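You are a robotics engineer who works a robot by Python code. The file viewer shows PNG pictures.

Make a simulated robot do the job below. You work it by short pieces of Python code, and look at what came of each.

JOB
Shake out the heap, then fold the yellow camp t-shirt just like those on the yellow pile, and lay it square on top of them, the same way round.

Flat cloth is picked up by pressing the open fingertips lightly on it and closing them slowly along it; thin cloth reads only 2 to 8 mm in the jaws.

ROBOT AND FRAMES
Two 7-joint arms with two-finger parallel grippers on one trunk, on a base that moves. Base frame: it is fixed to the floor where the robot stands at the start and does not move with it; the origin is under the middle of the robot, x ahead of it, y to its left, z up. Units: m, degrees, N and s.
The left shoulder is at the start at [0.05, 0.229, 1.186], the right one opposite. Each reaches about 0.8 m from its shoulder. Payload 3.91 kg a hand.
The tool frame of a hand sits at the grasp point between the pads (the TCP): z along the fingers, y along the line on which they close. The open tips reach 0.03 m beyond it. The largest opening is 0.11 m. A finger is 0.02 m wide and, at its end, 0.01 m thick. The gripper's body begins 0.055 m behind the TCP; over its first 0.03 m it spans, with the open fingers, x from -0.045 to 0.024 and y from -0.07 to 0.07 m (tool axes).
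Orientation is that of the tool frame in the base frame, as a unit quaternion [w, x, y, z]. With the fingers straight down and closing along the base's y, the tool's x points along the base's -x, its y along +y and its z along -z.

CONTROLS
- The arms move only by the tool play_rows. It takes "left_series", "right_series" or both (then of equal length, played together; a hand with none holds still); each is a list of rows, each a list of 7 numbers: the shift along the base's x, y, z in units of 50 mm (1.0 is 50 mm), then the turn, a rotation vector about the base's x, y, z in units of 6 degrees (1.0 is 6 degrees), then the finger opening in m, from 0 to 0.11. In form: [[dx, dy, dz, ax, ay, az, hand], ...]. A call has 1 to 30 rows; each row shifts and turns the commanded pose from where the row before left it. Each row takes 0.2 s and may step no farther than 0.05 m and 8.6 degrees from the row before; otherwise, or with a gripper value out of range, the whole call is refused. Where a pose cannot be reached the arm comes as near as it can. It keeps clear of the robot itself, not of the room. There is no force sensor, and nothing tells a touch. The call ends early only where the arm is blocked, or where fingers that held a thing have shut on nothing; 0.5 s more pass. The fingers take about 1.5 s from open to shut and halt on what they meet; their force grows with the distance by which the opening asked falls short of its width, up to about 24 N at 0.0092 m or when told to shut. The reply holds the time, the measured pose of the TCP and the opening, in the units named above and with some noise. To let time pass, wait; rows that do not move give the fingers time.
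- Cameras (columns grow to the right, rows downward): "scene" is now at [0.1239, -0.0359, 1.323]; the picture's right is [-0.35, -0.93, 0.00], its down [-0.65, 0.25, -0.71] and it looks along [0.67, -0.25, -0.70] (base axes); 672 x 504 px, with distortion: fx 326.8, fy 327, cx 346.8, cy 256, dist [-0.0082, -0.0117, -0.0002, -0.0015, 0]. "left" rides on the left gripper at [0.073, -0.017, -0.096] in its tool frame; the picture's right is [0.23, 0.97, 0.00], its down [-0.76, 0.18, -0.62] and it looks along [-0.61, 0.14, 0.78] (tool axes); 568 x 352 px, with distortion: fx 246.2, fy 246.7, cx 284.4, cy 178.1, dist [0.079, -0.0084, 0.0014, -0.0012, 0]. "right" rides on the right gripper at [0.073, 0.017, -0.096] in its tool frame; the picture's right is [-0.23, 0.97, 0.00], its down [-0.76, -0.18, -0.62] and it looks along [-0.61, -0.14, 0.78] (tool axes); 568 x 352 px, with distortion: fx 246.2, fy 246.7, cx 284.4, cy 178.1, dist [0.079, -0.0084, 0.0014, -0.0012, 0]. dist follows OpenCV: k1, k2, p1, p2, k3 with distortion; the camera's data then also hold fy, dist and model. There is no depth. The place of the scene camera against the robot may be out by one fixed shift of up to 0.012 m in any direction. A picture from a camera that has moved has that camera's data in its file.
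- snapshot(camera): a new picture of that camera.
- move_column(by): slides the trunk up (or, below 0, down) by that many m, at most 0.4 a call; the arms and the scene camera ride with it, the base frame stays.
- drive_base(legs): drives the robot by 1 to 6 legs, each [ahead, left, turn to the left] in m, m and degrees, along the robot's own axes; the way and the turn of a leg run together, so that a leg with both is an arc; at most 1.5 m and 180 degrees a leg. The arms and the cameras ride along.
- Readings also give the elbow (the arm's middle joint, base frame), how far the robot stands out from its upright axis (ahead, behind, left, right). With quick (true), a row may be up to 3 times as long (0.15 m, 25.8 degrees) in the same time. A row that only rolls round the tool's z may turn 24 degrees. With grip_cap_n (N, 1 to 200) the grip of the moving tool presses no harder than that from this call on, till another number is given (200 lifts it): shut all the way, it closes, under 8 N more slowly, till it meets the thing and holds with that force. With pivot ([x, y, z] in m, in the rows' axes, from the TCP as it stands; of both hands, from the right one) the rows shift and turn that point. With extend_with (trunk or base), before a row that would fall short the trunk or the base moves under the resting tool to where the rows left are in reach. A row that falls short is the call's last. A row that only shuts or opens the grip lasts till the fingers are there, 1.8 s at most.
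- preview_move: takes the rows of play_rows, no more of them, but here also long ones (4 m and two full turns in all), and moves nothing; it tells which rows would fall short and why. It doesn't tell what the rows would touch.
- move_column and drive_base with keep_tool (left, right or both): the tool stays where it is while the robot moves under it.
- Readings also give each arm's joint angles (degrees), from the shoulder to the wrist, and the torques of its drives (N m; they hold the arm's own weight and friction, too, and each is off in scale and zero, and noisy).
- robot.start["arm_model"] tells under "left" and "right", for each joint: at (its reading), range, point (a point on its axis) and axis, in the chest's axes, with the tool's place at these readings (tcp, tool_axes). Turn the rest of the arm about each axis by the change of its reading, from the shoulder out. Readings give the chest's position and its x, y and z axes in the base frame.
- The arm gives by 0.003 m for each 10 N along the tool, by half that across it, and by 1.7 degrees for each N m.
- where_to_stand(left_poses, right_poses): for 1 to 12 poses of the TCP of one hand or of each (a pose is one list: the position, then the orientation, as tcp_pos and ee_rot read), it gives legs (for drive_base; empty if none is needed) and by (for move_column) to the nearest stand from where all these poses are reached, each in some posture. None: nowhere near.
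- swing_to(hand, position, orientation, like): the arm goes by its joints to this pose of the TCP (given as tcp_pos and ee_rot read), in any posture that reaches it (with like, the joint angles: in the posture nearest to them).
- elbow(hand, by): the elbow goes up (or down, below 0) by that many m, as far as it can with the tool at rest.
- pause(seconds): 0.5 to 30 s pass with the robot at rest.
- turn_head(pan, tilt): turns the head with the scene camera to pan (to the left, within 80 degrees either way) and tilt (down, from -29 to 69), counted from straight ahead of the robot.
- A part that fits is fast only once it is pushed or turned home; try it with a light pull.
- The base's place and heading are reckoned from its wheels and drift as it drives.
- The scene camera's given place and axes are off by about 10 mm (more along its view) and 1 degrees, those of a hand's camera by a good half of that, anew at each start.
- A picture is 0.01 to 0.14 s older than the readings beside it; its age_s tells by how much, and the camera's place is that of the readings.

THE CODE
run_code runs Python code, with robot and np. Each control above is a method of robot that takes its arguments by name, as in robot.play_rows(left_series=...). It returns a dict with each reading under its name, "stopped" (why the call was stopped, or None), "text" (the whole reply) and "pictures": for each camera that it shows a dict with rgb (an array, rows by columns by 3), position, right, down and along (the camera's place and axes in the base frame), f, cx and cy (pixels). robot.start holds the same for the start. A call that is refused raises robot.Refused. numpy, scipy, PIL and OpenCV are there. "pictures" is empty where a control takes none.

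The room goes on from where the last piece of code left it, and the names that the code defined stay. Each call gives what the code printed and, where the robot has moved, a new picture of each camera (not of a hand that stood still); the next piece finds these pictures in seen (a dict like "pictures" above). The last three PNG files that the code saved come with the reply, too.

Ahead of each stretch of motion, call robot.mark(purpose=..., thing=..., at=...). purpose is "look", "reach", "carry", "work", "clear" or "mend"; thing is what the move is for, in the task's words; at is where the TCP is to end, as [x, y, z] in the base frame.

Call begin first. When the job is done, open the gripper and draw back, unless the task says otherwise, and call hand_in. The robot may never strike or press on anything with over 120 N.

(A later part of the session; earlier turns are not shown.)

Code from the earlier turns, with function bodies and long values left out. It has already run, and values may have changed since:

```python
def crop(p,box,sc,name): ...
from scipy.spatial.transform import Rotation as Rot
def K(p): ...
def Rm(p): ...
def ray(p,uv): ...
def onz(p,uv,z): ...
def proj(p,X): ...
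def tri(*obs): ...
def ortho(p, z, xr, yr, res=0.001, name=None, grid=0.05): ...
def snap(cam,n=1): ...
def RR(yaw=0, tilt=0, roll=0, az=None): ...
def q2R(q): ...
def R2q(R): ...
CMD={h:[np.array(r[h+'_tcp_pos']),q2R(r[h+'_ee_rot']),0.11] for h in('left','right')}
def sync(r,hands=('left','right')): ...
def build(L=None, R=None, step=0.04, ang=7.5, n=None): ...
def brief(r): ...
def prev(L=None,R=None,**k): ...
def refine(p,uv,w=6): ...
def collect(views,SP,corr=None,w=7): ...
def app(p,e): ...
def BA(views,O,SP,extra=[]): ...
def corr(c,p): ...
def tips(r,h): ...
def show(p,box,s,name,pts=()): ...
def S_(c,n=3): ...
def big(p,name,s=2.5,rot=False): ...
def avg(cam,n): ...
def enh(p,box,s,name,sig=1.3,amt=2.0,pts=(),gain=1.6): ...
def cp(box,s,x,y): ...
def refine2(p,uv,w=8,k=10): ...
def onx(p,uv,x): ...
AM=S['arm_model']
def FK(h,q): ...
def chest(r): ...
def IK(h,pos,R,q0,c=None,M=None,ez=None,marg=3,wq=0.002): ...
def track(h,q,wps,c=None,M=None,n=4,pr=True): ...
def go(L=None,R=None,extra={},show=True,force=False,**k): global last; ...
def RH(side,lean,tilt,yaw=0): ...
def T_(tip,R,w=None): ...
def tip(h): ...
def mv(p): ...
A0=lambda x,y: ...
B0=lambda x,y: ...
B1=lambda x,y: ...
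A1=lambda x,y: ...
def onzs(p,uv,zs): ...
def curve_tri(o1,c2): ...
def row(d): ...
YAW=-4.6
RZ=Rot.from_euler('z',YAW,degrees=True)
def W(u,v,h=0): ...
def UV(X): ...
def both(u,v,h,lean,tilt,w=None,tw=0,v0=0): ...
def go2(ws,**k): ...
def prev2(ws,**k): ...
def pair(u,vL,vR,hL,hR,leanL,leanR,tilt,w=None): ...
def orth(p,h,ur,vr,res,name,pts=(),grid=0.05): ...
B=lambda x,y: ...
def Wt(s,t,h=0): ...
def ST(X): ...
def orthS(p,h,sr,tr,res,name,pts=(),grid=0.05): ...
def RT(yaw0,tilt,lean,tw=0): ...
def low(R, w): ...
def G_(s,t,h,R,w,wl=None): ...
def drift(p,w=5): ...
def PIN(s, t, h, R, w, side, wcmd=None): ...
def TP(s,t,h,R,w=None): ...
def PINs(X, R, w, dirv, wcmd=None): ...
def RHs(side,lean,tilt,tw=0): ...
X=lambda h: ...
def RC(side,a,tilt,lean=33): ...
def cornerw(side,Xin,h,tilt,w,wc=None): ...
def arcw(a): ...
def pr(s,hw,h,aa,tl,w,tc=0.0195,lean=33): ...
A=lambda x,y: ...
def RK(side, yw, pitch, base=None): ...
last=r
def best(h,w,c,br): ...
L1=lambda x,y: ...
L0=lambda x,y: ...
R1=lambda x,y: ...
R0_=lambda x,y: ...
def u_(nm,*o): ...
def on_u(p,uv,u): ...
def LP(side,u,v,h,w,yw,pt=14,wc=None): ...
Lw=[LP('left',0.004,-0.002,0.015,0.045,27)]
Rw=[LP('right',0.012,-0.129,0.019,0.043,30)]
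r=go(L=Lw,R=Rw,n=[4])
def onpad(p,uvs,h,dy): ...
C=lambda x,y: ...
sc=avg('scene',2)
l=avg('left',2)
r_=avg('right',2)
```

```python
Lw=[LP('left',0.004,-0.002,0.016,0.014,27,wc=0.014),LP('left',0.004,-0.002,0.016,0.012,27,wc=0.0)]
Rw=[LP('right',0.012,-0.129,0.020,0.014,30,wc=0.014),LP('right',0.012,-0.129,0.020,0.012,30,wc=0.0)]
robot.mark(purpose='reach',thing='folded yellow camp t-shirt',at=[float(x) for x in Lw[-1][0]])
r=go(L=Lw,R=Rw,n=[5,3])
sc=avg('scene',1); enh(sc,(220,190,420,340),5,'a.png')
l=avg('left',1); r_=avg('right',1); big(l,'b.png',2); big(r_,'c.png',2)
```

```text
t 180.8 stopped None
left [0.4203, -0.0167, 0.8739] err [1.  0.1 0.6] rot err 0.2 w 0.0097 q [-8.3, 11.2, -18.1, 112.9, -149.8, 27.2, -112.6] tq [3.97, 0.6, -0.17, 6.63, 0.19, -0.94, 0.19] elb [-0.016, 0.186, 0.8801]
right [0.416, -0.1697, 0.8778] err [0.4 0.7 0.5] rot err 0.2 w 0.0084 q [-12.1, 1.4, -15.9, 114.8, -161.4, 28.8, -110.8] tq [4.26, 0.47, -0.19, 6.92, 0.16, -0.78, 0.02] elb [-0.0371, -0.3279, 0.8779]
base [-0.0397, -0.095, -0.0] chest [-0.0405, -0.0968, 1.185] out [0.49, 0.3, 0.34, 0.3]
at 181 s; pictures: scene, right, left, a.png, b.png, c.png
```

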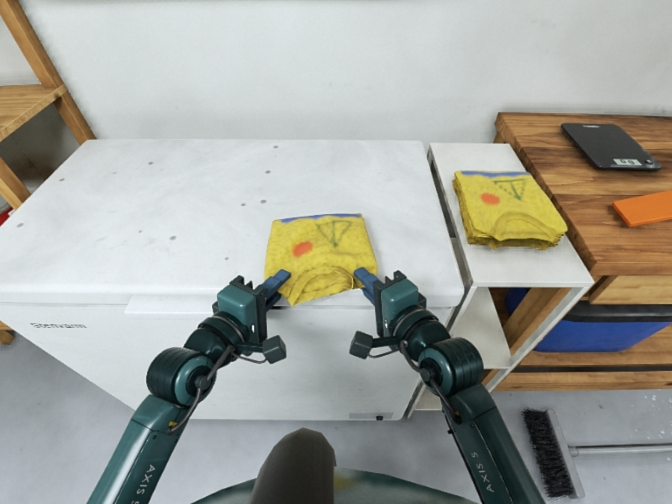

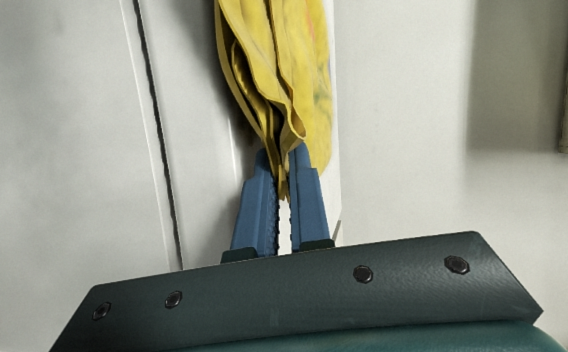

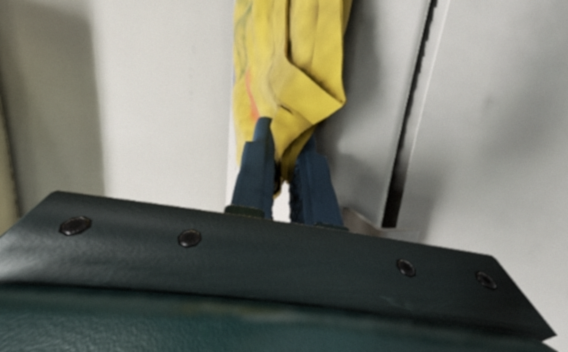

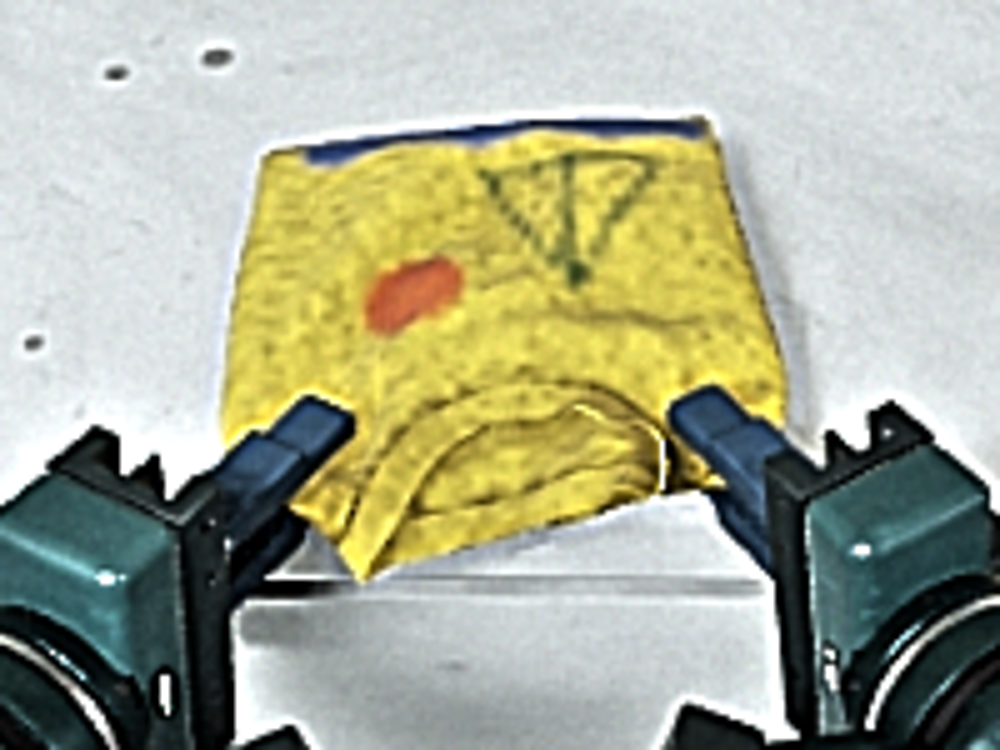

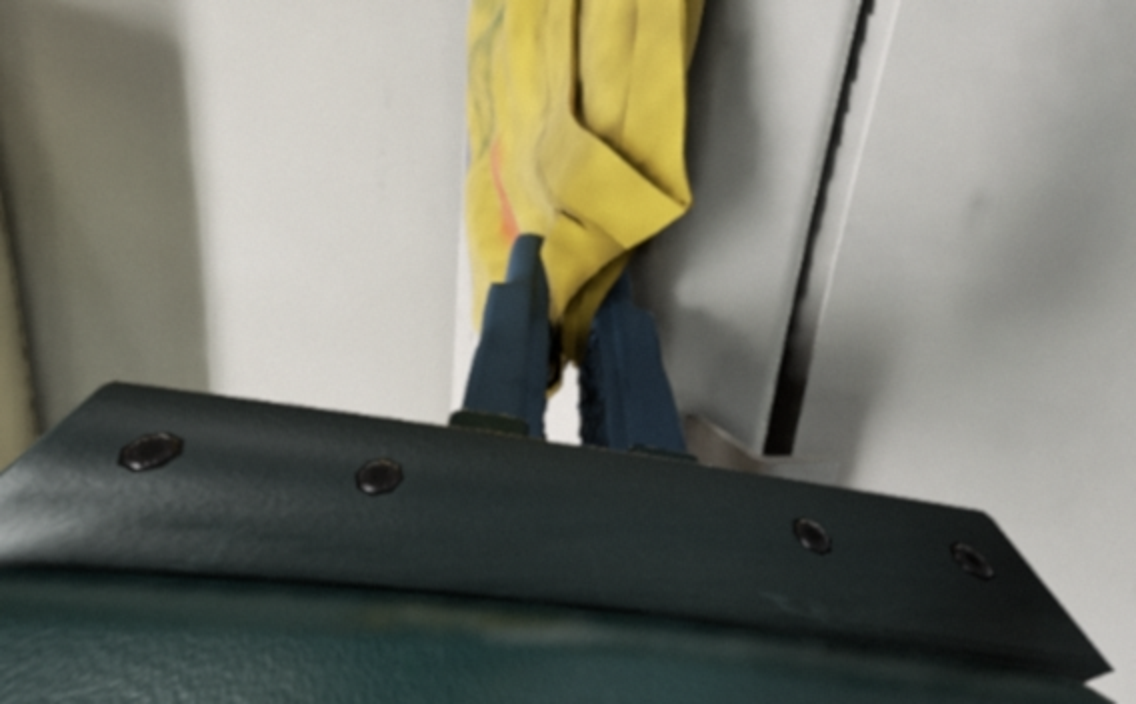

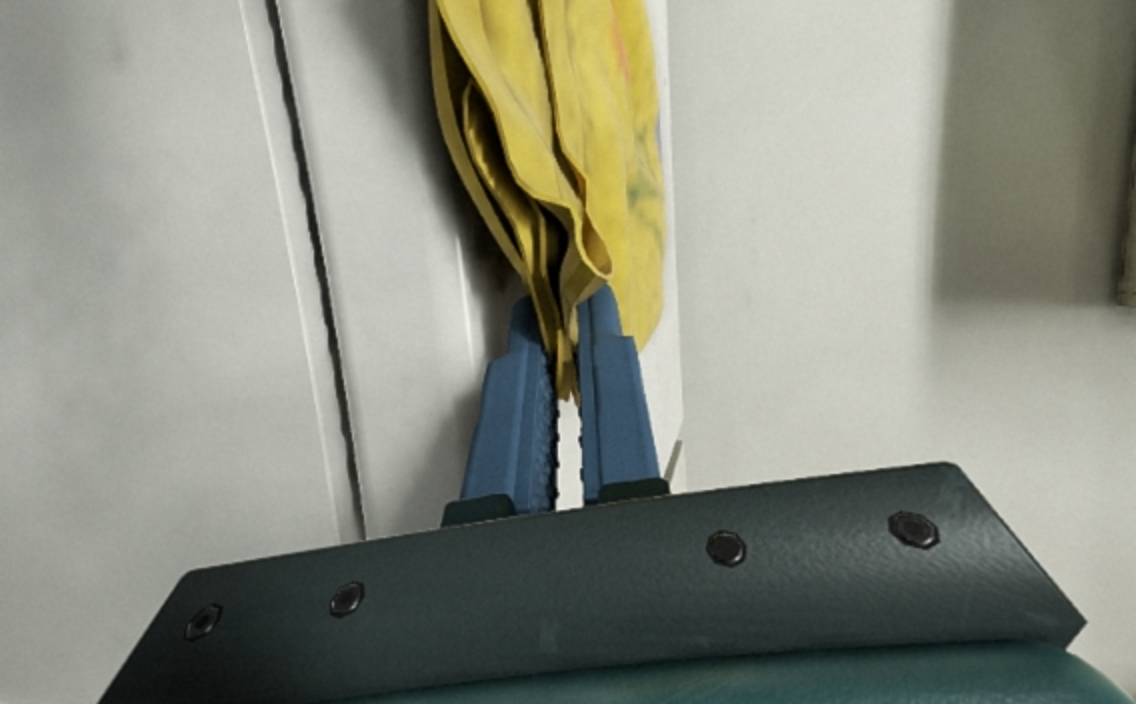

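```python
sc=avg('scene',3)
orth(sc,0.018,(-0.08,0.24),(-0.23,0.11),0.0004,'a.png')
orth(sc,0.04,(0.05,0.37),(-0.61,-0.27),0.0004,'b.png')
print(UV(tip('left')),UV(tip('right')))
drift(sc)
```

```text
[ 0.0053 -0.0027  0.0218] [ 0.0133 -0.1283  0.0258]
spots off by mm [(0, np.float64(-1.6), np.float64(-2.1)), (1, np.float64(-1.1), np.float64(-2.0)), (2, np.float64(-1.9), np.float64(-2.5)), (3, np.float64(-1.3), np.float64(-2.9)), (4, np.float64(-1.0), np.float64(-1.9)), (5, np.float64(-0.8), np.float64(-1.8)), (6, np.float64(-1.3), np.float64(-1.6)), (8, np.float64(-1.0), np.float64(-2.8)), (9, np.float64(-0.4), np.float64(-2.8)), (10, np.float64(-0.2), np.float64(-2.0))]
at 181 s; pictures: a.png, b.png
```

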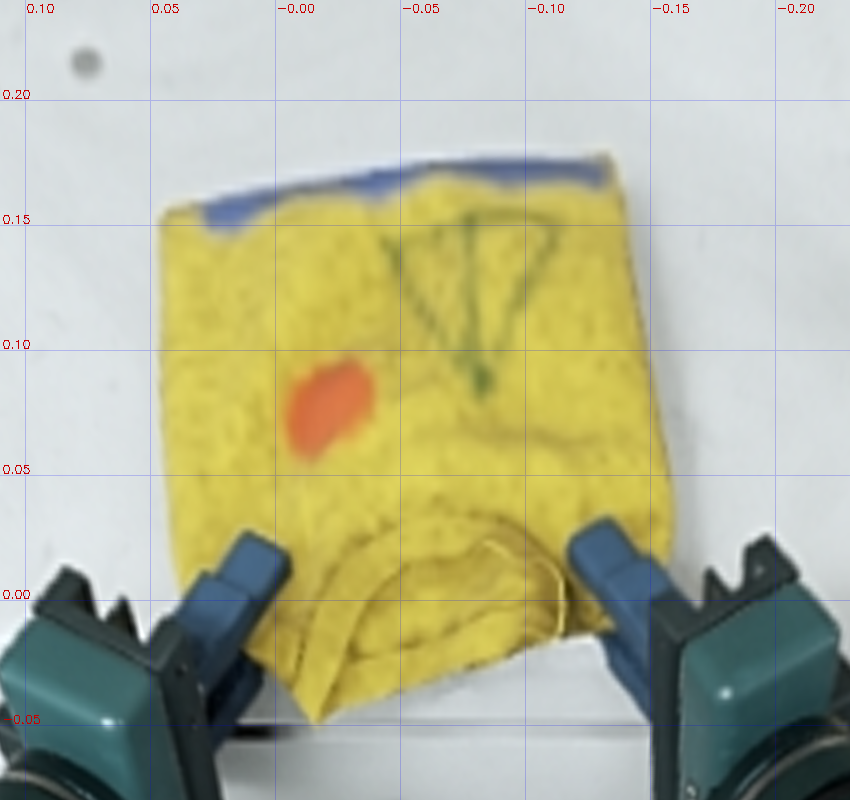

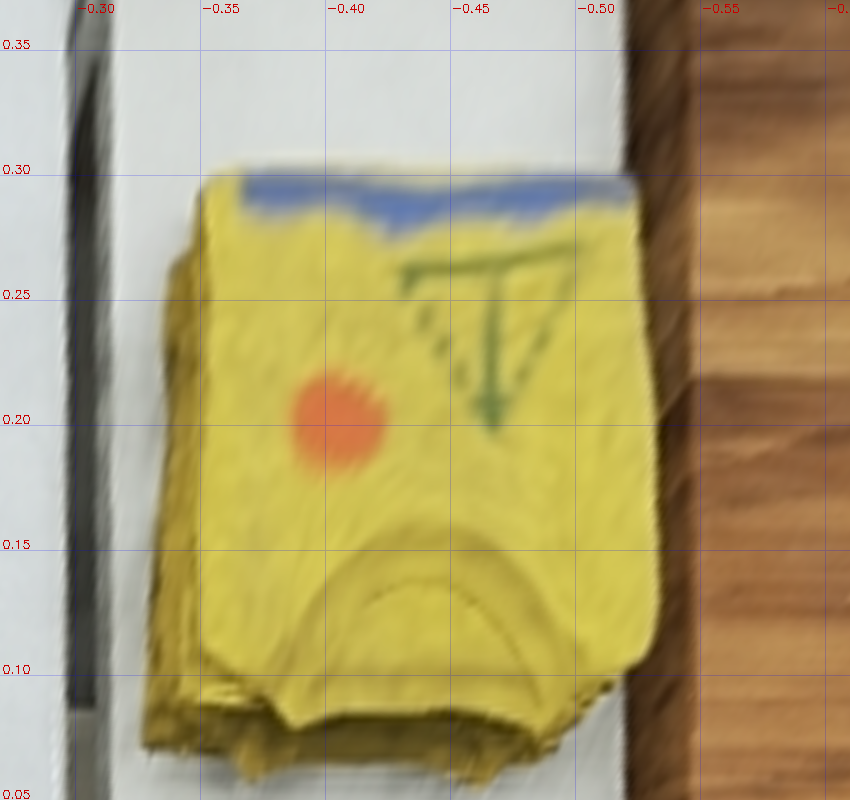

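```python
OFF={'left':RZ.apply([0,0,0.003]),'right':RZ.apply([0.005,0,0.007])}
M0=((tip('left')-OFF['left'])+(tip('right')-OFF['right']))/2
F0=Rot.from_euler('z',YAW+6.5,degrees=True)
REL={h:(F0.inv().apply(tip(h)-OFF[h]-M0),F0.inv()*CMD[h][1]) for h in('left','right')}
print(UV(M0),{h:REL[h][0].round(4) for h in REL})
def PK(u,v,h,yaw,phi,w=0.0,roll=0):
    F=Rot.from_euler('z',YAW+yaw,degrees=True)*Rot.from_euler('y',phi,degrees=True)*Rot.from_euler('x',roll,degrees=True)
    return tuple(T_(W(u,v,h)+F.apply(REL[s][0])+OFF[s],F*REL[s][1],w) for s in('left','right'))
print(AM['left']['range'],AM['right']['range'])
c0,Mx=chest(last)
m=UV(M0)
lift=[PK(m[0]+0.012,m[1]+0.001,0.075,6,14),PK(m[0]+0.045,m[1]+0.004,0.135,5,30),PK(m[0]+0.085,m[1]+0.006,0.19,3,45),PK(0.12,m[1]+0.006,0.27,0,52)]
Q={}
for i,h in enumerate(('left','right')):
    print(h);o=track(h,last[h+'_joint angles'],[w[i] for w in lift]);Q[h]=o[-1][0]
for dx,dy,dz in((0.0,-0.29,0),(0.02,-0.33,0.0),(0.02,-0.33,0.05)):
    c=c0+[dx,dy,dz];print('chest',c)
    lay=[PK(0.27,-0.443,0.26,0,52),PK(0.28,-0.443,0.21,0,52),PK(0.215,-0.443,0.17,0,40),PK(0.165,-0.443,0.12,0,25),PK(0.138,-0.443,0.06,0,10),PK(0.07,-0.443,0.065,0,10)]
    for i,h in enumerate(('left','right')):
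        print(h);o=track(h,Q[h],[w[i] for w in lay],c,Mx)
```

```text
[ 0.0068 -0.0655  0.0188] {'left': array([0.0056, 0.0626, 0.    ]), 'right': array([-0.0056, -0.0626,  0.    ])}
[[-66.0, 170.0], [-23.0, 147.0], [-147.0, 147.0], [2.0, 144.0], [-164.0, 164.0], [-115.0, 115.0], [-172.0, 172.0]] [[-66.0, 170.0], [-23.0, 147.0], [-147.0, 147.0], [2.0, 144.0], [-164.0, 164.0], [-115.0, 115.0], [-172.0, 172.0]]
left
   [ 0.434 -0.017  0.934] [   1.8    6.2  -13.9  121.2 -154.3   59.1  -98.7] (0, 0) elb [0.039 0.161 0.877] wr [0.294 0.082 1.016]
   [ 0.473 -0.016  0.998] [  23.5    3.4  -11.3  114.9 -149.4   87.7  -86.4] (0, 0) elb [0.151 0.146 0.909] wr [0.362 0.085 1.114]
   [ 0.52  -0.017  1.055] [  45.     0.5   -8.5   95.7 -142.9  104.2  -80.4] (0, 0) elb [0.243 0.132 0.98 ] wr [0.446 0.087 1.197]
   [ 0.554 -0.019  1.136] [  64.6   -1.3   -6.7   75.5 -139.   111.4  -79.5] (0, 0) elb [0.298 0.123 1.07 ] wr [0.504 0.087 1.286]
right
   [ 0.43  -0.17   0.941] [  -0.6   -2.2  -11.5  123.1 -161.    61.8 -102.1] (0.0053, 3.8) elb [ 0.026 -0.31   0.875] wr [ 0.284 -0.264  1.022]
   [ 0.467 -0.169  1.009] [  37.8   25.4  -37.7  118.  -148.    80.1  -53. ] (0.0032, 2.4) elb [ 0.196 -0.448  0.969] wr [ 0.344 -0.244  1.133]
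   [ 0.511 -0.17   1.069] [  55.2   17.5  -33.7  100.  -133.3   96.   -52.9] (0, 0) elb [ 0.264 -0.409  1.028] wr [ 0.422 -0.241  1.221]
   [ 0.539 -0.171  1.151] [  70.8   11.6  -31.2   83.6 -127.9  105.4  -51.7] (0, 0) elb [ 0.304 -0.378  1.101] wr [ 0.465 -0.239  1.313]
chest [-0.0405 -0.3868  1.185 ]
left
   [ 0.673 -0.413  1.126] [  94.6  -12.3  -21.7    7.5 -128.2   72.4  -95.2] (0.0147, 3.8) elb [ 0.308 -0.232  1.228] wr [ 0.598 -0.303  1.269]
   [ 0.683 -0.414  1.076] [  89.8  -12.3  -22.4    7.5 -128.2   67.8  -97.6] (0.0177, 4.4) elb [ 0.311 -0.232  1.202] wr [ 0.602 -0.303  1.219]
   [ 0.615 -0.409  1.035] [  87.2  -14.8   12.6    5.  -161.    68.6 -108.6] (0.039, 9.7) elb [ 0.311 -0.233  1.19 ] wr [ 0.602 -0.309  1.181]
   [ 0.56  -0.404  0.982] [  79.6  -14.    21.6    5.  -161.    62.9 -128. ] (0.0899, 21.3) elb [ 0.311 -0.226  1.148] wr [ 0.599 -0.297  1.101]
   [ 0.53  -0.402  0.918] [  15.6  -18.8   -5.3   92.2 -156.1   54.  -126.4] (0.111, 24.0) elb [ 0.108 -0.26   0.908] wr [ 0.395 -0.289  0.99 ]
   [ 0.463 -0.396  0.923] [   3.   -19.3   -9.2  107.9 -158.8   58.  -125.2] (0, 0) elb [ 0.045 -0.264  0.895] wr [ 0.328 -0.284  0.995]
right
   [ 0.657 -0.565  1.141] [  84.7   12.   -30.3   40.  -127.4   90.8  -81.4] (0, 0) elb [ 0.315 -0.671  1.174] wr [ 0.584 -0.633  1.303]
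   [ 0.667 -0.566  1.091] [  80.3   11.8  -30.7   38.7 -127.8   85.7  -83.7] (0, 0) elb [ 0.313 -0.669  1.151] wr [ 0.594 -0.634  1.253]
   [ 0.597 -0.561  1.048] [  55.7   23.9  -28.6   83.4 -131.7   82.8  -70.3] (0, 0) elb [ 0.256 -0.733  1.037] wr [ 0.491 -0.626  1.191]
   [ 0.541 -0.556  0.991] [  34.3   30.7  -27.4  105.7 -144.2   66.6  -66.3] (0, 0) elb [ 0.176 -0.767  0.971] wr [ 0.402 -0.619  1.105]
   [ 0.51  -0.554  0.924] [  12.3   25.4  -21.   109.5 -161.    43.8  -74.6] (0, 0) elb [ 0.088 -0.742  0.912] wr [ 0.346 -0.614  0.999]
   [ 0.442 -0.548  0.929] [  -3.4   10.5   -7.6  123.5 -161.    51.7  -93.1] (0, 0) elb [ 0.011 -0.67   0.879] wr [ 0.278 -0.609  1.004]
chest [-0.0205 -0.4268  1.185 ]
left
   [ 0.673 -0.413  1.126] [  91.5   -9.3   -8.4   14.5 -141.1   81.9  -96.2] (0, 0) elb [ 0.334 -0.251  1.213] wr [ 0.623 -0.307  1.276]
   [ 0.683 -0.414  1.076] [  90.1   -9.7  -10.     7.5 -138.9   74.5 -101. ] (0.0019, 0.5) elb [ 0.335 -0.254  1.205] wr [ 0.63  -0.308  1.225]
   [ 0.615 -0.409  1.035] [  87.5  -10.8   15.     5.  -161.    75.3 -112.4] (0.0537, 14.0) elb [ 0.336 -0.251  1.191] wr [ 0.631 -0.307  1.184]
   [ 0.56  -0.404  0.982] [  79.3   -9.    26.5    5.  -161.    70.9 -134.2] (0.1026, 26.0) elb [ 0.335 -0.238  1.145] wr [ 0.628 -0.283  1.095]
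   [ 0.53  -0.402  0.918] [  13.8   -1.9  -14.8   99.5 -148.9   51.4 -113. ] (0.1203, 29.0) elb [ 0.122 -0.213  0.889] wr [ 0.395 -0.289  0.99 ]
   [ 0.463 -0.396  0.923] [   2.4   -0.8  -15.9  114.5 -152.5   54.5 -110.5] (0, 0) elb [ 0.062 -0.208  0.876] wr [ 0.328 -0.284  0.995]
right
   [ 0.657 -0.565  1.141] [  80.6   11.1  -30.9   51.2 -128.1   93.5  -73.1] (0, 0) elb [ 0.334 -0.706  1.152] wr [ 0.584 -0.633  1.303]
   [ 0.667 -0.566  1.091] [  75.9   11.2  -31.6   50.3 -129.    88.4  -75.2] (0, 0) elb [ 0.33  -0.706  1.127] wr [ 0.594 -0.634  1.253]
   [ 0.597 -0.561  1.048] [  54.5   21.5  -31.1   89.  -134.8   84.6  -63.8] (0, 0) elb [ 0.277 -0.76   1.029] wr [ 0.491 -0.626  1.191]
   [ 0.541 -0.556  0.991] [  34.5   28.3  -32.2  110.  -150.    69.3  -59.4] (0, 0) elb [ 0.201 -0.794  0.966] wr [ 0.402 -0.619  1.105]
   [ 0.51  -0.554  0.924] [   3.8  -15.3    3.9  112.8 -161.    56.2 -120.5] (0.0025, 2.0) elb [ 0.069 -0.575  0.888] wr [ 0.346 -0.62   0.995]
   [ 0.442 -0.548  0.929] [  -8.9  -20.     2.3  125.9 -161.    58.1 -124.7] (0.0023, 1.6) elb [ 0.004 -0.551  0.894] wr [ 0.278 -0.615  0.999]
chest [-0.0205 -0.4268  1.235 ]
left
   [ 0.673 -0.413  1.126] [  81.9   -8.6   -9.3   24.3 -142.    81.8  -95.6] (0, 0) elb [ 0.335 -0.248  1.212] wr [ 0.623 -0.307  1.276]
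   [ 0.683 -0.414  1.076] [  85.4   -9.8   -9.1    7.5 -140.    70.8 -103.7] (0.0012, 0.3) elb [ 0.335 -0.254  1.23 ] wr [ 0.631 -0.308  1.226]
   [ 0.615 -0.409  1.035] [  82.1  -10.6   16.1    5.  -161.    70.5 -116.4] (0.0531, 13.4) elb [ 0.335 -0.25   1.212] wr [ 0.629 -0.304  1.177]
   [ 0.56  -0.404  0.982] [  72.6   -8.4   32.     5.  -161.    64.9 -142.7] (0.0988, 23.8) elb [ 0.329 -0.233  1.159] wr [ 0.615 -0.274  1.075]
   [ 0.53  -0.402  0.918] [   9.5  -13.6   -3.1   92.8 -146.6   50.9 -133.9] (0.1086, 25.1) elb [ 0.099 -0.272  0.941] wr [ 0.395 -0.289  0.99 ]
   [ 0.463 -0.396  0.923] [  -3.1  -13.7   -5.5  107.7 -148.2   53.6 -132.9] (0, 0) elb [ 0.033 -0.273  0.934] wr [ 0.328 -0.284  0.995]
right
   [ 0.657 -0.565  1.141] [  74.    12.3  -31.4   55.1 -128.9   90.   -73.1] (0, 0) elb [ 0.327 -0.712  1.168] wr [ 0.584 -0.633  1.303]
   [ 0.667 -0.566  1.091] [  70.2   11.9  -32.1   52.2 -129.7   84.2  -76. ] (0, 0) elb [ 0.323 -0.71   1.148] wr [ 0.594 -0.634  1.253]
   [ 0.597 -0.561  1.048] [  48.9   21.9  -32.    88.5 -136.9   78.7  -65.3] (0, 0) elb [ 0.26  -0.762  1.056] wr [ 0.491 -0.626  1.191]
   [ 0.541 -0.556  0.991] [  29.    27.8  -33.   106.7 -153.4   61.9  -61. ] (0, 0) elb [ 0.179 -0.791  0.999] wr [ 0.402 -0.619  1.105]
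   [ 0.51  -0.554  0.924] [   0.8   -8.2   -1.3  106.5 -160.4   45.5 -115. ] (0.0015, 1.2) elb [ 0.053 -0.611  0.929] wr [ 0.346 -0.614  0.999]
   [ 0.442 -0.548  0.929] [ -12.   -11.9   -2.   119.3 -161.    46.8 -118.7] (0, 0) elb [-0.014 -0.591  0.934] wr [ 0.278 -0.609  1.004]
at 181 s; pictures: none, as the robot has not moved
```

```python
c0,Mx=chest(last)
m=UV(M0)
def mklift(ph,yw=0): return [PK(m[0]+0.010,m[1]+0.001,0.07,6.5,ph*0.35),PK(m[0]+0.04,m[1]+0.004,0.125,6,ph*0.7),PK(m[0]+0.08,m[1]+0.007,0.18,4,ph*0.95),PK(0.125,m[1]+0.008,0.255,yw,ph)]
ph=33
lift=mklift(ph)
prev2(lift)
Q={}
for i,h in enumerate(('left','right')):
    print(h);o=track(h,last[h+'_joint angles'],[w[i] for w in lift]);Q[h]=o[-1][0]
lay=[PK(0.285,-0.443,0.25,0,ph),PK(0.28,-0.443,0.20,0,ph),PK(0.22,-0.443,0.165,0,ph-4),PK(0.17,-0.443,0.115,0,20),PK(0.138,-0.443,0.06,0,9),PK(0.075,-0.443,0.065,0,9)]
for cx,cy,hd,dz in((0.03,-0.41,0,0),(0.03,-0.43,-5,0),(0.02,-0.44,-8,0),(0.03,-0.41,-8,0.04)):
    c=np.array([cx,cy,c0[2]+dz]);Mh=Rot.from_euler('z',hd,degrees=True).as_matrix();print('chest',c,hd)
    for i,h in enumerate(('left','right')):
        print(h);o=track(h,Q[h],[w[i] for w in lay],c,Mh)
```

```text
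re of the arm reaches the last pose; with extend_with the robot looks for a place from which the rows are in reach)
left
   [ 0.431 -0.017  0.928] [  -0.6    6.   -14.1  121.1 -155.    54.8 -100.7] (0, 0) elb [0.026 0.16  0.876] wr [0.286 0.08  1.004]
   [ 0.465 -0.016  0.986] [  16.9    3.5  -11.9  118.5 -152.7   79.1  -90.4] (0, 0) elb [0.118 0.147 0.894] wr [0.339 0.083 1.089]
   [ 0.51  -0.016  1.043] [  35.1    1.8   -9.6  106.6 -147.1   93.   -86.1] (0, 0) elb [0.204 0.138 0.943] wr [0.403 0.087 1.162]
   [ 0.554 -0.017  1.118] [  52.4    0.7   -7.7   91.7 -142.    98.4  -87.6] (0, 0) elb [0.268 0.133 1.012] wr [0.458 0.093 1.241]
right
   [ 0.428 -0.17   0.935] [  -5.9  -20.    -2.4  122.8 -161.    61.5 -124.4] (0.0036, 2.7) elb [-0.001 -0.219  0.893] wr [ 0.275 -0.259  1.007]
   [ 0.461 -0.169  0.996] [  32.8   28.2  -39.6  120.9 -154.7   71.6  -53.5] (0.0048, 3.5) elb [ 0.173 -0.461  0.959] wr [ 0.325 -0.246  1.104]
   [ 0.501 -0.169  1.054] [  47.5   22.1  -36.5  110.6 -142.9   84.7  -53.8] (0, 0) elb [ 0.235 -0.432  1.   ] wr [ 0.38  -0.241  1.181]
   [ 0.535 -0.169  1.13 ] [  60.9   16.9  -34.6  100.5 -140.    92.6  -52.5] (0, 0) elb [ 0.279 -0.405  1.053] wr [ 0.413 -0.233  1.26 ]
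chest [ 0.03  -0.41   1.185] 0
left
   [ 0.682 -0.414  1.113] [  61.5   -7.6  -13.    69.5 -147.6   84.9  -88.8] (0, 0) elb [ 0.359 -0.227  1.056] wr [ 0.587 -0.304  1.236]
   [ 0.677 -0.414  1.063] [  54.7   -6.9  -14.    72.2 -148.2   81.2  -90.7] (0, 0) elb [ 0.342 -0.223  1.023] wr [ 0.582 -0.304  1.186]
   [ 0.616 -0.409  1.028] [  39.4   -4.6  -16.8   92.6 -150.9   81.7  -88.8] (0, 0) elb [ 0.291 -0.212  0.959] wr [ 0.513 -0.298  1.142]
   [ 0.564 -0.405  0.975] [  22.1   -0.9  -20.1  106.4 -154.4   69.8  -93.2] (0, 0) elb [ 0.214 -0.193  0.905] wr [ 0.444 -0.293  1.071]
   [ 0.53  -0.402  0.917] [   7.6    3.5  -23.2  109.  -155.3   48.  -102.2] (0, 0) elb [ 0.139 -0.17   0.88 ] wr [ 0.394 -0.289  0.987]
   [ 0.467 -0.397  0.922] [  -3.     4.9  -24.3  121.5 -159.8   49.9 -100.6] (0, 0) elb [ 0.082 -0.163  0.875] wr [ 0.331 -0.284  0.992]
right
   [ 0.663 -0.566  1.125] [  62.    23.1  -29.1   88.  -133.4   85.5  -66.7] (0, 0) elb [ 0.343 -0.752  1.065] wr [ 0.541 -0.63   1.256]
   [ 0.659 -0.566  1.075] [  55.    24.4  -29.7   90.8 -135.4   80.7  -66.7] (0, 0) elb [ 0.325 -0.758  1.035] wr [ 0.536 -0.629  1.206]
   [ 0.597 -0.561  1.038] [  41.8   29.9  -29.   108.9 -140.7   78.   -60.5] (0, 0) elb [ 0.275 -0.785  0.993] wr [ 0.466 -0.624  1.16 ]
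   [ 0.544 -0.556  0.984] [  23.8   34.3  -29.5  121.8 -155.2   65.2  -57.1] (0, 0) elb [ 0.201 -0.806  0.953] wr [ 0.396 -0.618  1.085]
   [ 0.509 -0.554  0.923] [  -5.9   -9.8    0.6  123.  -160.5   55.1 -115.4] (0.0015, 1.1) elb [ 0.068 -0.587  0.879] wr [ 0.344 -0.614  0.995]
   [ 0.447 -0.548  0.928] [ -18.3  -10.8   -2.   134.1 -161.    54.2 -116.4] (0, 0) elb [ 0.003 -0.58   0.89 ] wr [ 0.281 -0.609  1.   ]
chest [ 0.03  -0.43   1.185] -5
left
   [ 0.682 -0.414  1.113] [  57.9   -1.    -9.    78.  -146.6   89.7  -88.3] (0, 0) elb [ 0.371 -0.239  1.037] wr [ 0.587 -0.304  1.236]
   [ 0.677 -0.414  1.063] [  51.    -0.5   -9.5   80.4 -147.1   85.6  -90.3] (0, 0) elb [ 0.352 -0.235  1.005] wr [ 0.582 -0.304  1.186]
   [ 0.616 -0.409  1.028] [  36.1    1.   -11.    99.4 -149.1   85.   -88.9] (0, 0) elb [ 0.298 -0.222  0.946] wr [ 0.513 -0.298  1.142]
   [ 0.564 -0.405  0.975] [  18.3    3.3  -13.   112.4 -152.1   72.1  -94.1] (0, 0) elb [ 0.216 -0.203  0.897] wr [ 0.444 -0.293  1.071]
   [ 0.53  -0.402  0.917] [   2.7    6.3  -15.3  114.4 -152.2   49.2 -104.5] (0, 0) elb [ 0.136 -0.181  0.878] wr [ 0.394 -0.289  0.987]
   [ 0.467 -0.397  0.922] [  -8.4    6.9  -16.   126.3 -156.    50.1 -103.2] (0, 0) elb [ 0.077 -0.173  0.877] wr [ 0.331 -0.284  0.992]
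right
   [ 0.663 -0.566  1.125] [  65.6   14.6  -33.7   81.7 -135.3   83.1  -67. ] (0, 0) elb [ 0.335 -0.754  1.075] wr [ 0.541 -0.63   1.256]
   [ 0.659 -0.566  1.075] [  59.    16.1  -34.7   84.6 -137.3   78.7  -66.9] (0, 0) elb [ 0.319 -0.76   1.044] wr [ 0.536 -0.629  1.206]
   [ 0.597 -0.561  1.038] [  46.7   21.9  -35.5  103.6 -143.2   77.3  -60.5] (0, 0) elb [ 0.273 -0.786  0.997] wr [ 0.466 -0.624  1.16 ]
   [ 0.544 -0.556  0.984] [  30.4   27.2  -37.7  116.9 -157.6   65.8  -56.9] (0, 0) elb [ 0.204 -0.807  0.951] wr [ 0.396 -0.618  1.085]
   [ 0.509 -0.554  0.923] [  -4.3  -20.    -1.   118.4 -161.    56.  -126. ] (0.004, 3.0) elb [ 0.067 -0.556  0.893] wr [ 0.344 -0.619  0.992]
   [ 0.447 -0.548  0.928] [ -17.   -20.    -5.1  129.9 -161.    55.7 -126.8] (0.002, 1.4) elb [ 0.004 -0.55   0.901] wr [ 0.281 -0.614  0.997]
chest [ 0.02  -0.44   1.185] -8
left
   [ 0.682 -0.414  1.113] [  57.2    2.7   -6.3   79.3 -145.7   90.8  -89. ] (0, 0) elb [ 0.372 -0.246  1.034] wr [ 0.587 -0.304  1.236]
   [ 0.677 -0.414  1.063] [  50.3    3.    -6.5   81.7 -146.1   86.7  -91. ] (0, 0) elb [ 0.352 -0.241  1.002] wr [ 0.582 -0.304  1.186]
   [ 0.616 -0.409  1.028] [  35.4    4.    -7.1  100.5 -147.6   85.9  -89.8] (0, 0) elb [ 0.298 -0.228  0.944] wr [ 0.513 -0.298  1.142]
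   [ 0.564 -0.405  0.975] [  17.2    5.2   -8.2  113.4 -150.3   72.8  -95.4] (0, 0) elb [ 0.214 -0.211  0.896] wr [ 0.444 -0.293  1.071]
   [ 0.53  -0.402  0.917] [   1.2    7.   -10.   115.3 -149.5   49.9 -106.7] (0, 0) elb [ 0.132 -0.19   0.877] wr [ 0.394 -0.289  0.987]
   [ 0.467 -0.397  0.922] [ -10.     7.   -10.4  127.2 -152.8   50.5 -105.5] (0, 0) elb [ 0.072 -0.182  0.878] wr [ 0.331 -0.284  0.992]
right
   [ 0.663 -0.566  1.125] [  68.6    8.7  -35.9   74.3 -135.9   80.1  -68.9] (0, 0) elb [ 0.323 -0.75   1.087] wr [ 0.541 -0.63   1.256]
   [ 0.659 -0.566  1.075] [  62.2   10.2  -37.1   77.4 -137.9   76.2  -68.8] (0, 0) elb [ 0.308 -0.755  1.056] wr [ 0.536 -0.629  1.206]
   [ 0.597 -0.561  1.038] [  49.8   16.4  -38.5   97.6 -144.1   75.6  -62. ] (0, 0) elb [ 0.265 -0.782  1.003] wr [ 0.466 -0.624  1.16 ]
   [ 0.544 -0.556  0.984] [  34.3   22.2  -41.3  111.6 -157.9   65.   -58.2] (0, 0) elb [ 0.198 -0.802  0.952] wr [ 0.396 -0.618  1.085]
   [ 0.509 -0.554  0.923] [  -1.6  -20.    -4.4  113.5 -161.    54.3 -125.7] (0.0049, 3.8) elb [ 0.064 -0.569  0.894] wr [ 0.345 -0.623  0.989]
   [ 0.447 -0.548  0.928] [ -14.   -20.    -8.1  125.5 -161.    54.9 -126.9] (0.0037, 2.6) elb [ 0.002 -0.559  0.898] wr [ 0.281 -0.619  0.993]
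chest [ 0.03  -0.41   1.225] -8
left
   [ 0.682 -0.414  1.113] [  51.7    0.2   -8.8   81.3 -148.5   86.5  -88.1] (0, 0) elb [ 0.364 -0.228  1.049] wr [ 0.587 -0.304  1.236]
   [ 0.677 -0.414  1.063] [  45.3    0.5   -9.2   82.3 -148.9   81.7  -90.4] (0, 0) elb [ 0.343 -0.223  1.021] wr [ 0.582 -0.304  1.186]
   [ 0.616 -0.409  1.028] [  30.5    1.7  -10.8   99.8 -151.3   79.7  -89.5] (0, 0) elb [ 0.285 -0.209  0.968] wr [ 0.513 -0.298  1.142]
   [ 0.564 -0.405  0.975] [  13.1    3.6  -13.   110.5 -154.5   65.1  -95. ] (0, 0) elb [ 0.202 -0.188  0.928] wr [ 0.444 -0.293  1.071]
   [ 0.53  -0.402  0.917] [  -0.8    6.6  -16.   110.  -154.    41.  -104.7] (0, 0) elb [ 0.131 -0.162  0.916] wr [ 0.394 -0.289  0.987]
   [ 0.467 -0.397  0.922] [ -12.2    6.5  -16.6  121.3 -158.4   41.3 -104. ] (0, 0) elb [ 0.07  -0.155  0.919] wr [ 0.331 -0.284  0.992]
right
   [ 0.663 -0.566  1.125] [  62.1   13.8  -35.1   79.4 -135.    77.8  -70.7] (0, 0) elb [ 0.312 -0.744  1.097] wr [ 0.541 -0.63   1.256]
   [ 0.659 -0.566  1.075] [  56.1   14.9  -36.2   81.2 -137.    73.1  -71.2] (0, 0) elb [ 0.296 -0.748  1.069] wr [ 0.536 -0.629  1.206]
   [ 0.597 -0.561  1.038] [  43.3   21.1  -36.9   99.7 -143.3   70.8  -65.1] (0, 0) elb [ 0.244 -0.773  1.022] wr [ 0.466 -0.624  1.16 ]
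   [ 0.544 -0.556  0.984] [  26.9   26.1  -38.2  111.6 -157.1   58.1  -62.2] (0, 0) elb [ 0.171 -0.788  0.979] wr [ 0.396 -0.618  1.085]
   [ 0.509 -0.554  0.923] [  -3.7   -8.1   -7.5  111.5 -158.2   47.1 -117.8] (0.0011, 0.8) elb [ 0.054 -0.598  0.918] wr [ 0.344 -0.614  0.995]
   [ 0.447 -0.548  0.928] [ -15.5   -7.4   -9.5  123.  -159.    47.  -118.1] (0, 0) elb [-0.009 -0.592  0.924] wr [ 0.281 -0.609  1.   ]
at 181 s; pictures: scene
```

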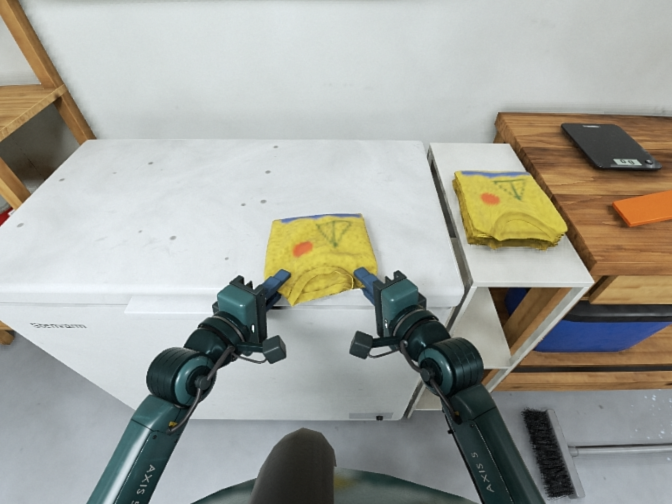

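```python
def PK(u,v,h,yaw,phi,w=0.0,roll=0,tw=0,twl=0):
    F=Rot.from_euler('z',YAW+yaw,degrees=True)*Rot.from_euler('y',phi,degrees=True)*Rot.from_euler('x',roll,degrees=True)
    TW={'left':Rot.from_euler('z',-twl,degrees=True),'right':Rot.from_euler('z',tw,degrees=True)}
    return tuple(T_(W(u,v,h)+F.apply(REL[s][0])+OFF[s],F*TW[s]*REL[s][1],w) for s in('left','right'))
def relb(ws,cx,cy,hd,dz):
    Rb=Rot.from_euler('z',hd,degrees=True).inv();c=np.array([cx,cy,c0[2]+dz])
    return [tuple((c0+Rb.apply(p[0]-c),Rb*p[1],p[2]) for p in w) for w in ws]
def pv(ws):
    rows,cur=build([w[0] for w in ws],[w[1] for w in ws],step=1.0,ang=60)
    t=robot.preview_move(**{h+'_series':v for h,v in rows.items()})['text'];return t[:420]
ph=33
for tw in (4,7,10):
    lift=[PK(m[0]+0.010,m[1]+0.001,0.07,6.5,ph*0.35,tw=min(tw,5)),PK(m[0]+0.04,m[1]+0.004,0.125,6,ph*0.7,tw=min(tw,7)),PK(m[0]+0.08,m[1]+0.007,0.18,4,ph*0.95,tw=tw),PK(0.125,m[1]+0.008,0.255,0,ph,tw=tw)]
    print('tw',tw,'lift:',pv(lift))
    lay=[PK(0.285,-0.443,0.25,0,ph,tw=tw),PK(0.28,-0.443,0.20,0,ph,tw=tw),PK(0.22,-0.443,0.165,0,ph-4,tw=tw),PK(0.17,-0.443,0.115,0,20,tw=tw),PK(0.138,-0.443,0.06,0,9,tw=tw),PK(0.075,-0.443,0.065,0,9,tw=tw)]
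    for b in((0.03,-0.41,0,0),(0.03,-0.39,0,0.06),(0.03,-0.41,0,0.09)):
        print('   ',b,pv(lift+relb(lay,*b)))
```

```text
tw 4 lift: every row is in reach
    (0.03, -0.41, 0, 0) every row is in reach
    (0.03, -0.39, 0, 0.06) every row is in reach
    (0.03, -0.41, 0, 0.09) every row is in reach
tw 7 lift: every row is in reach
    (0.03, -0.41, 0, 0) every row is in reach
    (0.03, -0.39, 0, 0.06) every row is in reach
    (0.03, -0.41, 0, 0.09) every row is in reach
tw 10 lift: every row is in reach
    (0.03, -0.41, 0, 0) every row is in reach
    (0.03, -0.39, 0, 0.06) every row is in reach
    (0.03, -0.41, 0, 0.09) every row is in reach
at 181 s; pictures: scene
```

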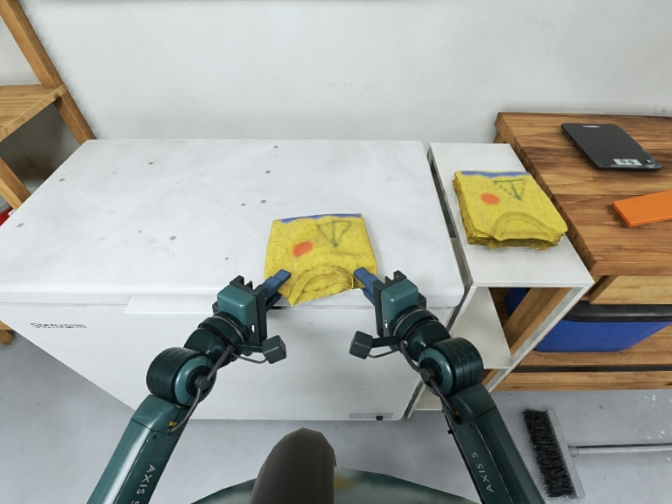

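```python
tw=5;ph=33
lift=[PK(m[0]+0.010,m[1]+0.001,0.07,6.5,ph*0.35,tw=3),PK(m[0]+0.04,m[1]+0.004,0.125,6,ph*0.7,tw=tw),PK(m[0]+0.08,m[1]+0.007,0.18,4,ph*0.95,tw=tw),PK(0.125,m[1]+0.008,0.255,0,ph,tw=tw)]
robot.mark(purpose='carry',thing='folded yellow camp t-shirt',at=[float(x) for x in W(0.138,-0.443,0.06)])
r=go2(lift[:2],n=[4,4])
sc=avg('scene',1); enh(sc,(220,160,420,310),5,'a.png',amt=0.6)
```

```text
t 182.9 stopped None
left [0.4647, -0.0157, 0.987] err [0.2 0.1 0.8] rot err 0.2 w 0.0095 q [17.0, 2.6, -11.4, 118.6, -153.3, 79.9, -90.9] tq [7.67, -1.18, -0.05, 5.73, 0.2, -0.99, 0.17] elb [0.119, 0.1422, 0.8941]
right [0.4614, -0.1713, 0.9953] err [-0.3  0.2  0.2] rot err 0.1 w 0.0081 q [17.3, -1.5, -11.8, 120.0, -159.3, 83.3, -91.3] tq [8.64, -0.49, 0.33, 5.71, 0.12, -0.73, 0.0] elb [0.12, -0.314, 0.8939]
base [-0.0398, -0.095, -0.0] chest [-0.0403, -0.0968, 1.1844] out [0.54, 0.3, 0.3, 0.3]
at 183 s; pictures: scene, right, left, a.png
```

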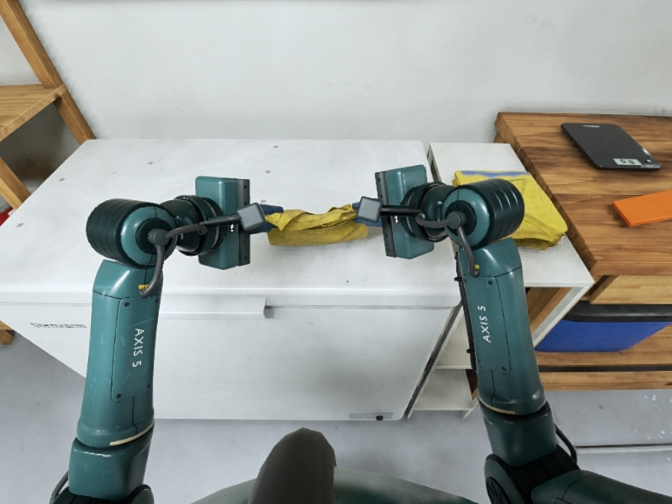

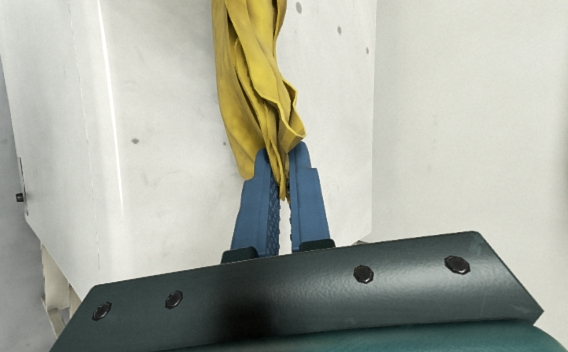

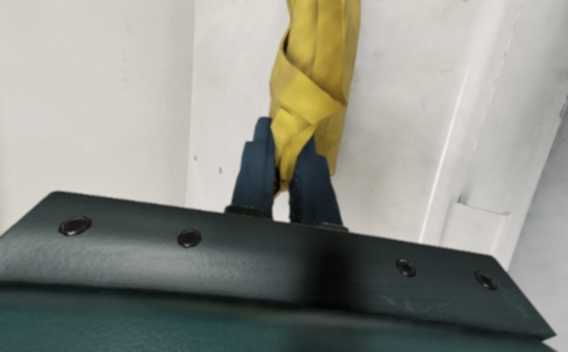

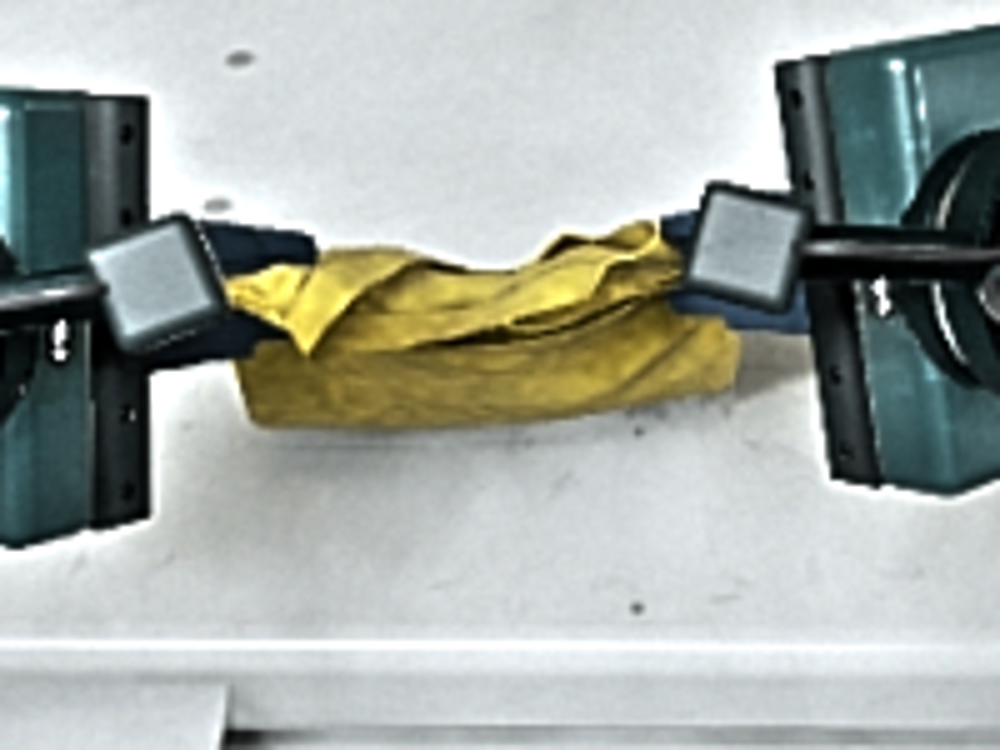

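```python
r=go2(lift[2:],n=[4,5])
sc=avg('scene',2); enh(sc,(220,110,420,260),5,'a.png',amt=0.6)
```

```text
t 185.5 stopped None
left [0.554, -0.017, 1.1191] err [0.3 0.  0.7] rot err 0.3 w 0.0095 q [53.3, 5.3, -12.5, 91.7, -137.1, 95.2, -84.0] tq [13.18, -0.3, 0.83, 4.71, 0.17, -0.91, 0.18] elb [0.269, 0.156, 1.016]
right [0.5354, -0.1708, 1.1298] err [-0.3  0.4  0.5] rot err 0.2 w 0.0081 q [56.1, 12.0, -25.5, 100.2, -141.3, 94.3, -61.6] tq [13.27, 1.08, 3.64, 4.07, -0.18, -0.69, 0.0] elb [0.272, -0.3822, 1.0302]
base [-0.0398, -0.095, -0.0] chest [-0.0405, -0.0969, 1.1851] out [0.62, 0.3, 0.3, 0.35]
at 186 s; pictures: scene, right, left, a.png
```

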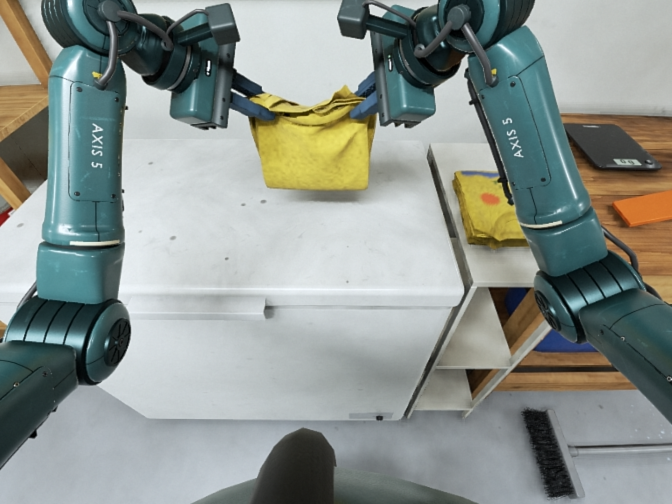

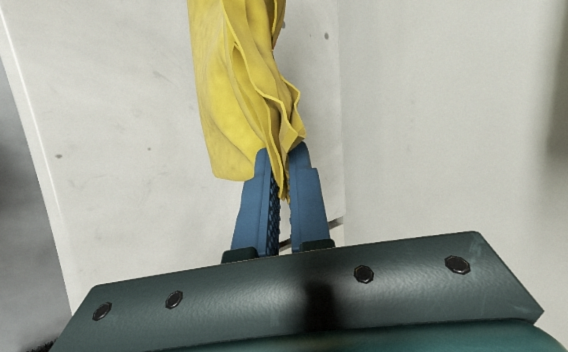

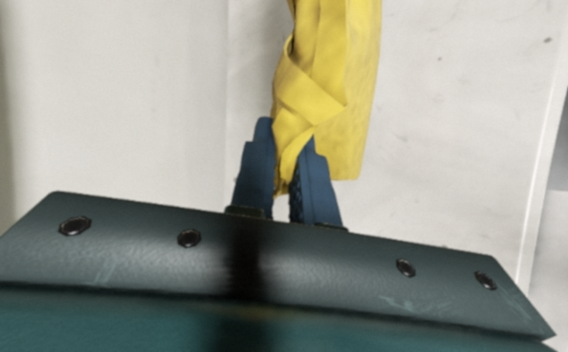

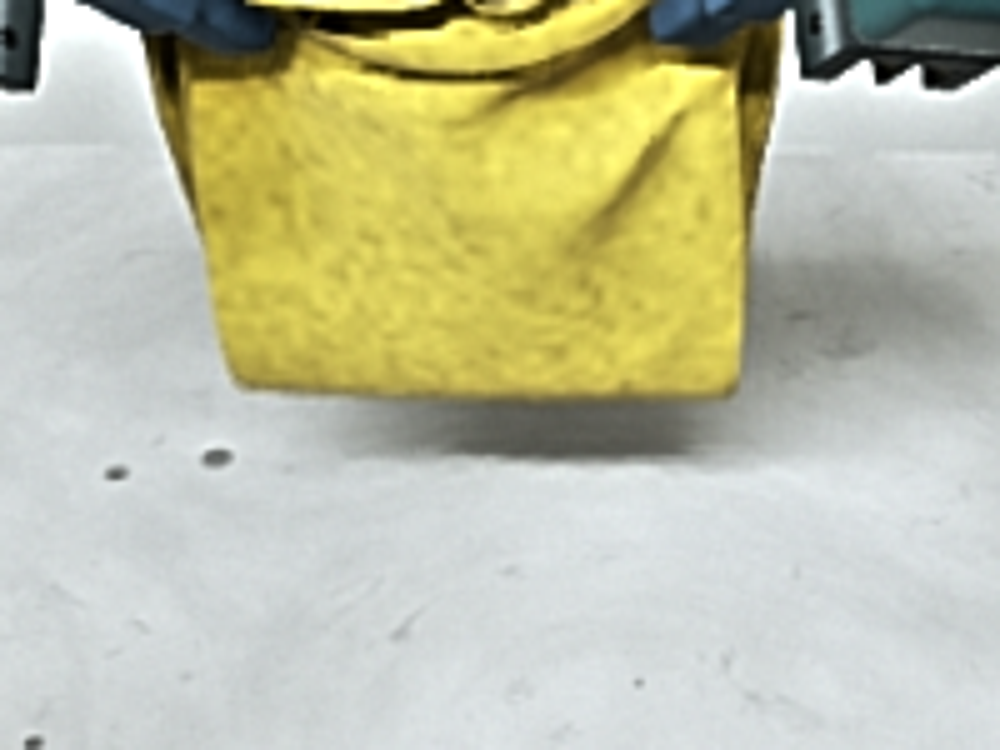

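```python
l=avg('left',2); r_=avg('right',2)
box=(220,110,420,260)
A=tri((sc,cp(box,5,238,386)),(l,(359.5,180)));B=tri((sc,cp(box,5,737,397)),(r_,(214,177)))
print(A,B)
print(UV(A[0]),UV(B[0]))
print(UV(tip('left')),UV(tip('right')))
# broom head and shelf foot on the floor
for px in((524,410),(553,410),(552,497),(584,497),(412,411),(468,416)): print(px,onz(sc,px,0.03).round(3))
enh(l,(250,0,420,230),4,'a.png',amt=0.5);enh(r_,(160,0,330,230),4,'b.png',amt=0.5)
```

```text
(array([ 5.769e-01, -9.000e-04,  9.596e-01]), [0.0025, 0.0025]) (array([ 0.5692, -0.1846,  0.9519]), [0.0034, 0.0034])
[0.1352 0.0391 0.1154] [ 0.1423 -0.1447  0.1077]
[0.1297 0.0051 0.2549] [ 0.1253 -0.1201  0.2651]
(524, 410) [ 0.403 -0.803  0.03 ]
(553, 410) [ 0.392 -0.913  0.03 ]
(552, 497) [ 0.134 -0.782  0.03 ]
(584, 497) [ 0.122 -0.888  0.03 ]
(412, 411) [ 0.435 -0.383  0.03 ]
(468, 416) [ 0.401 -0.586  0.03 ]
at 188 s; pictures: a.png, b.png
```

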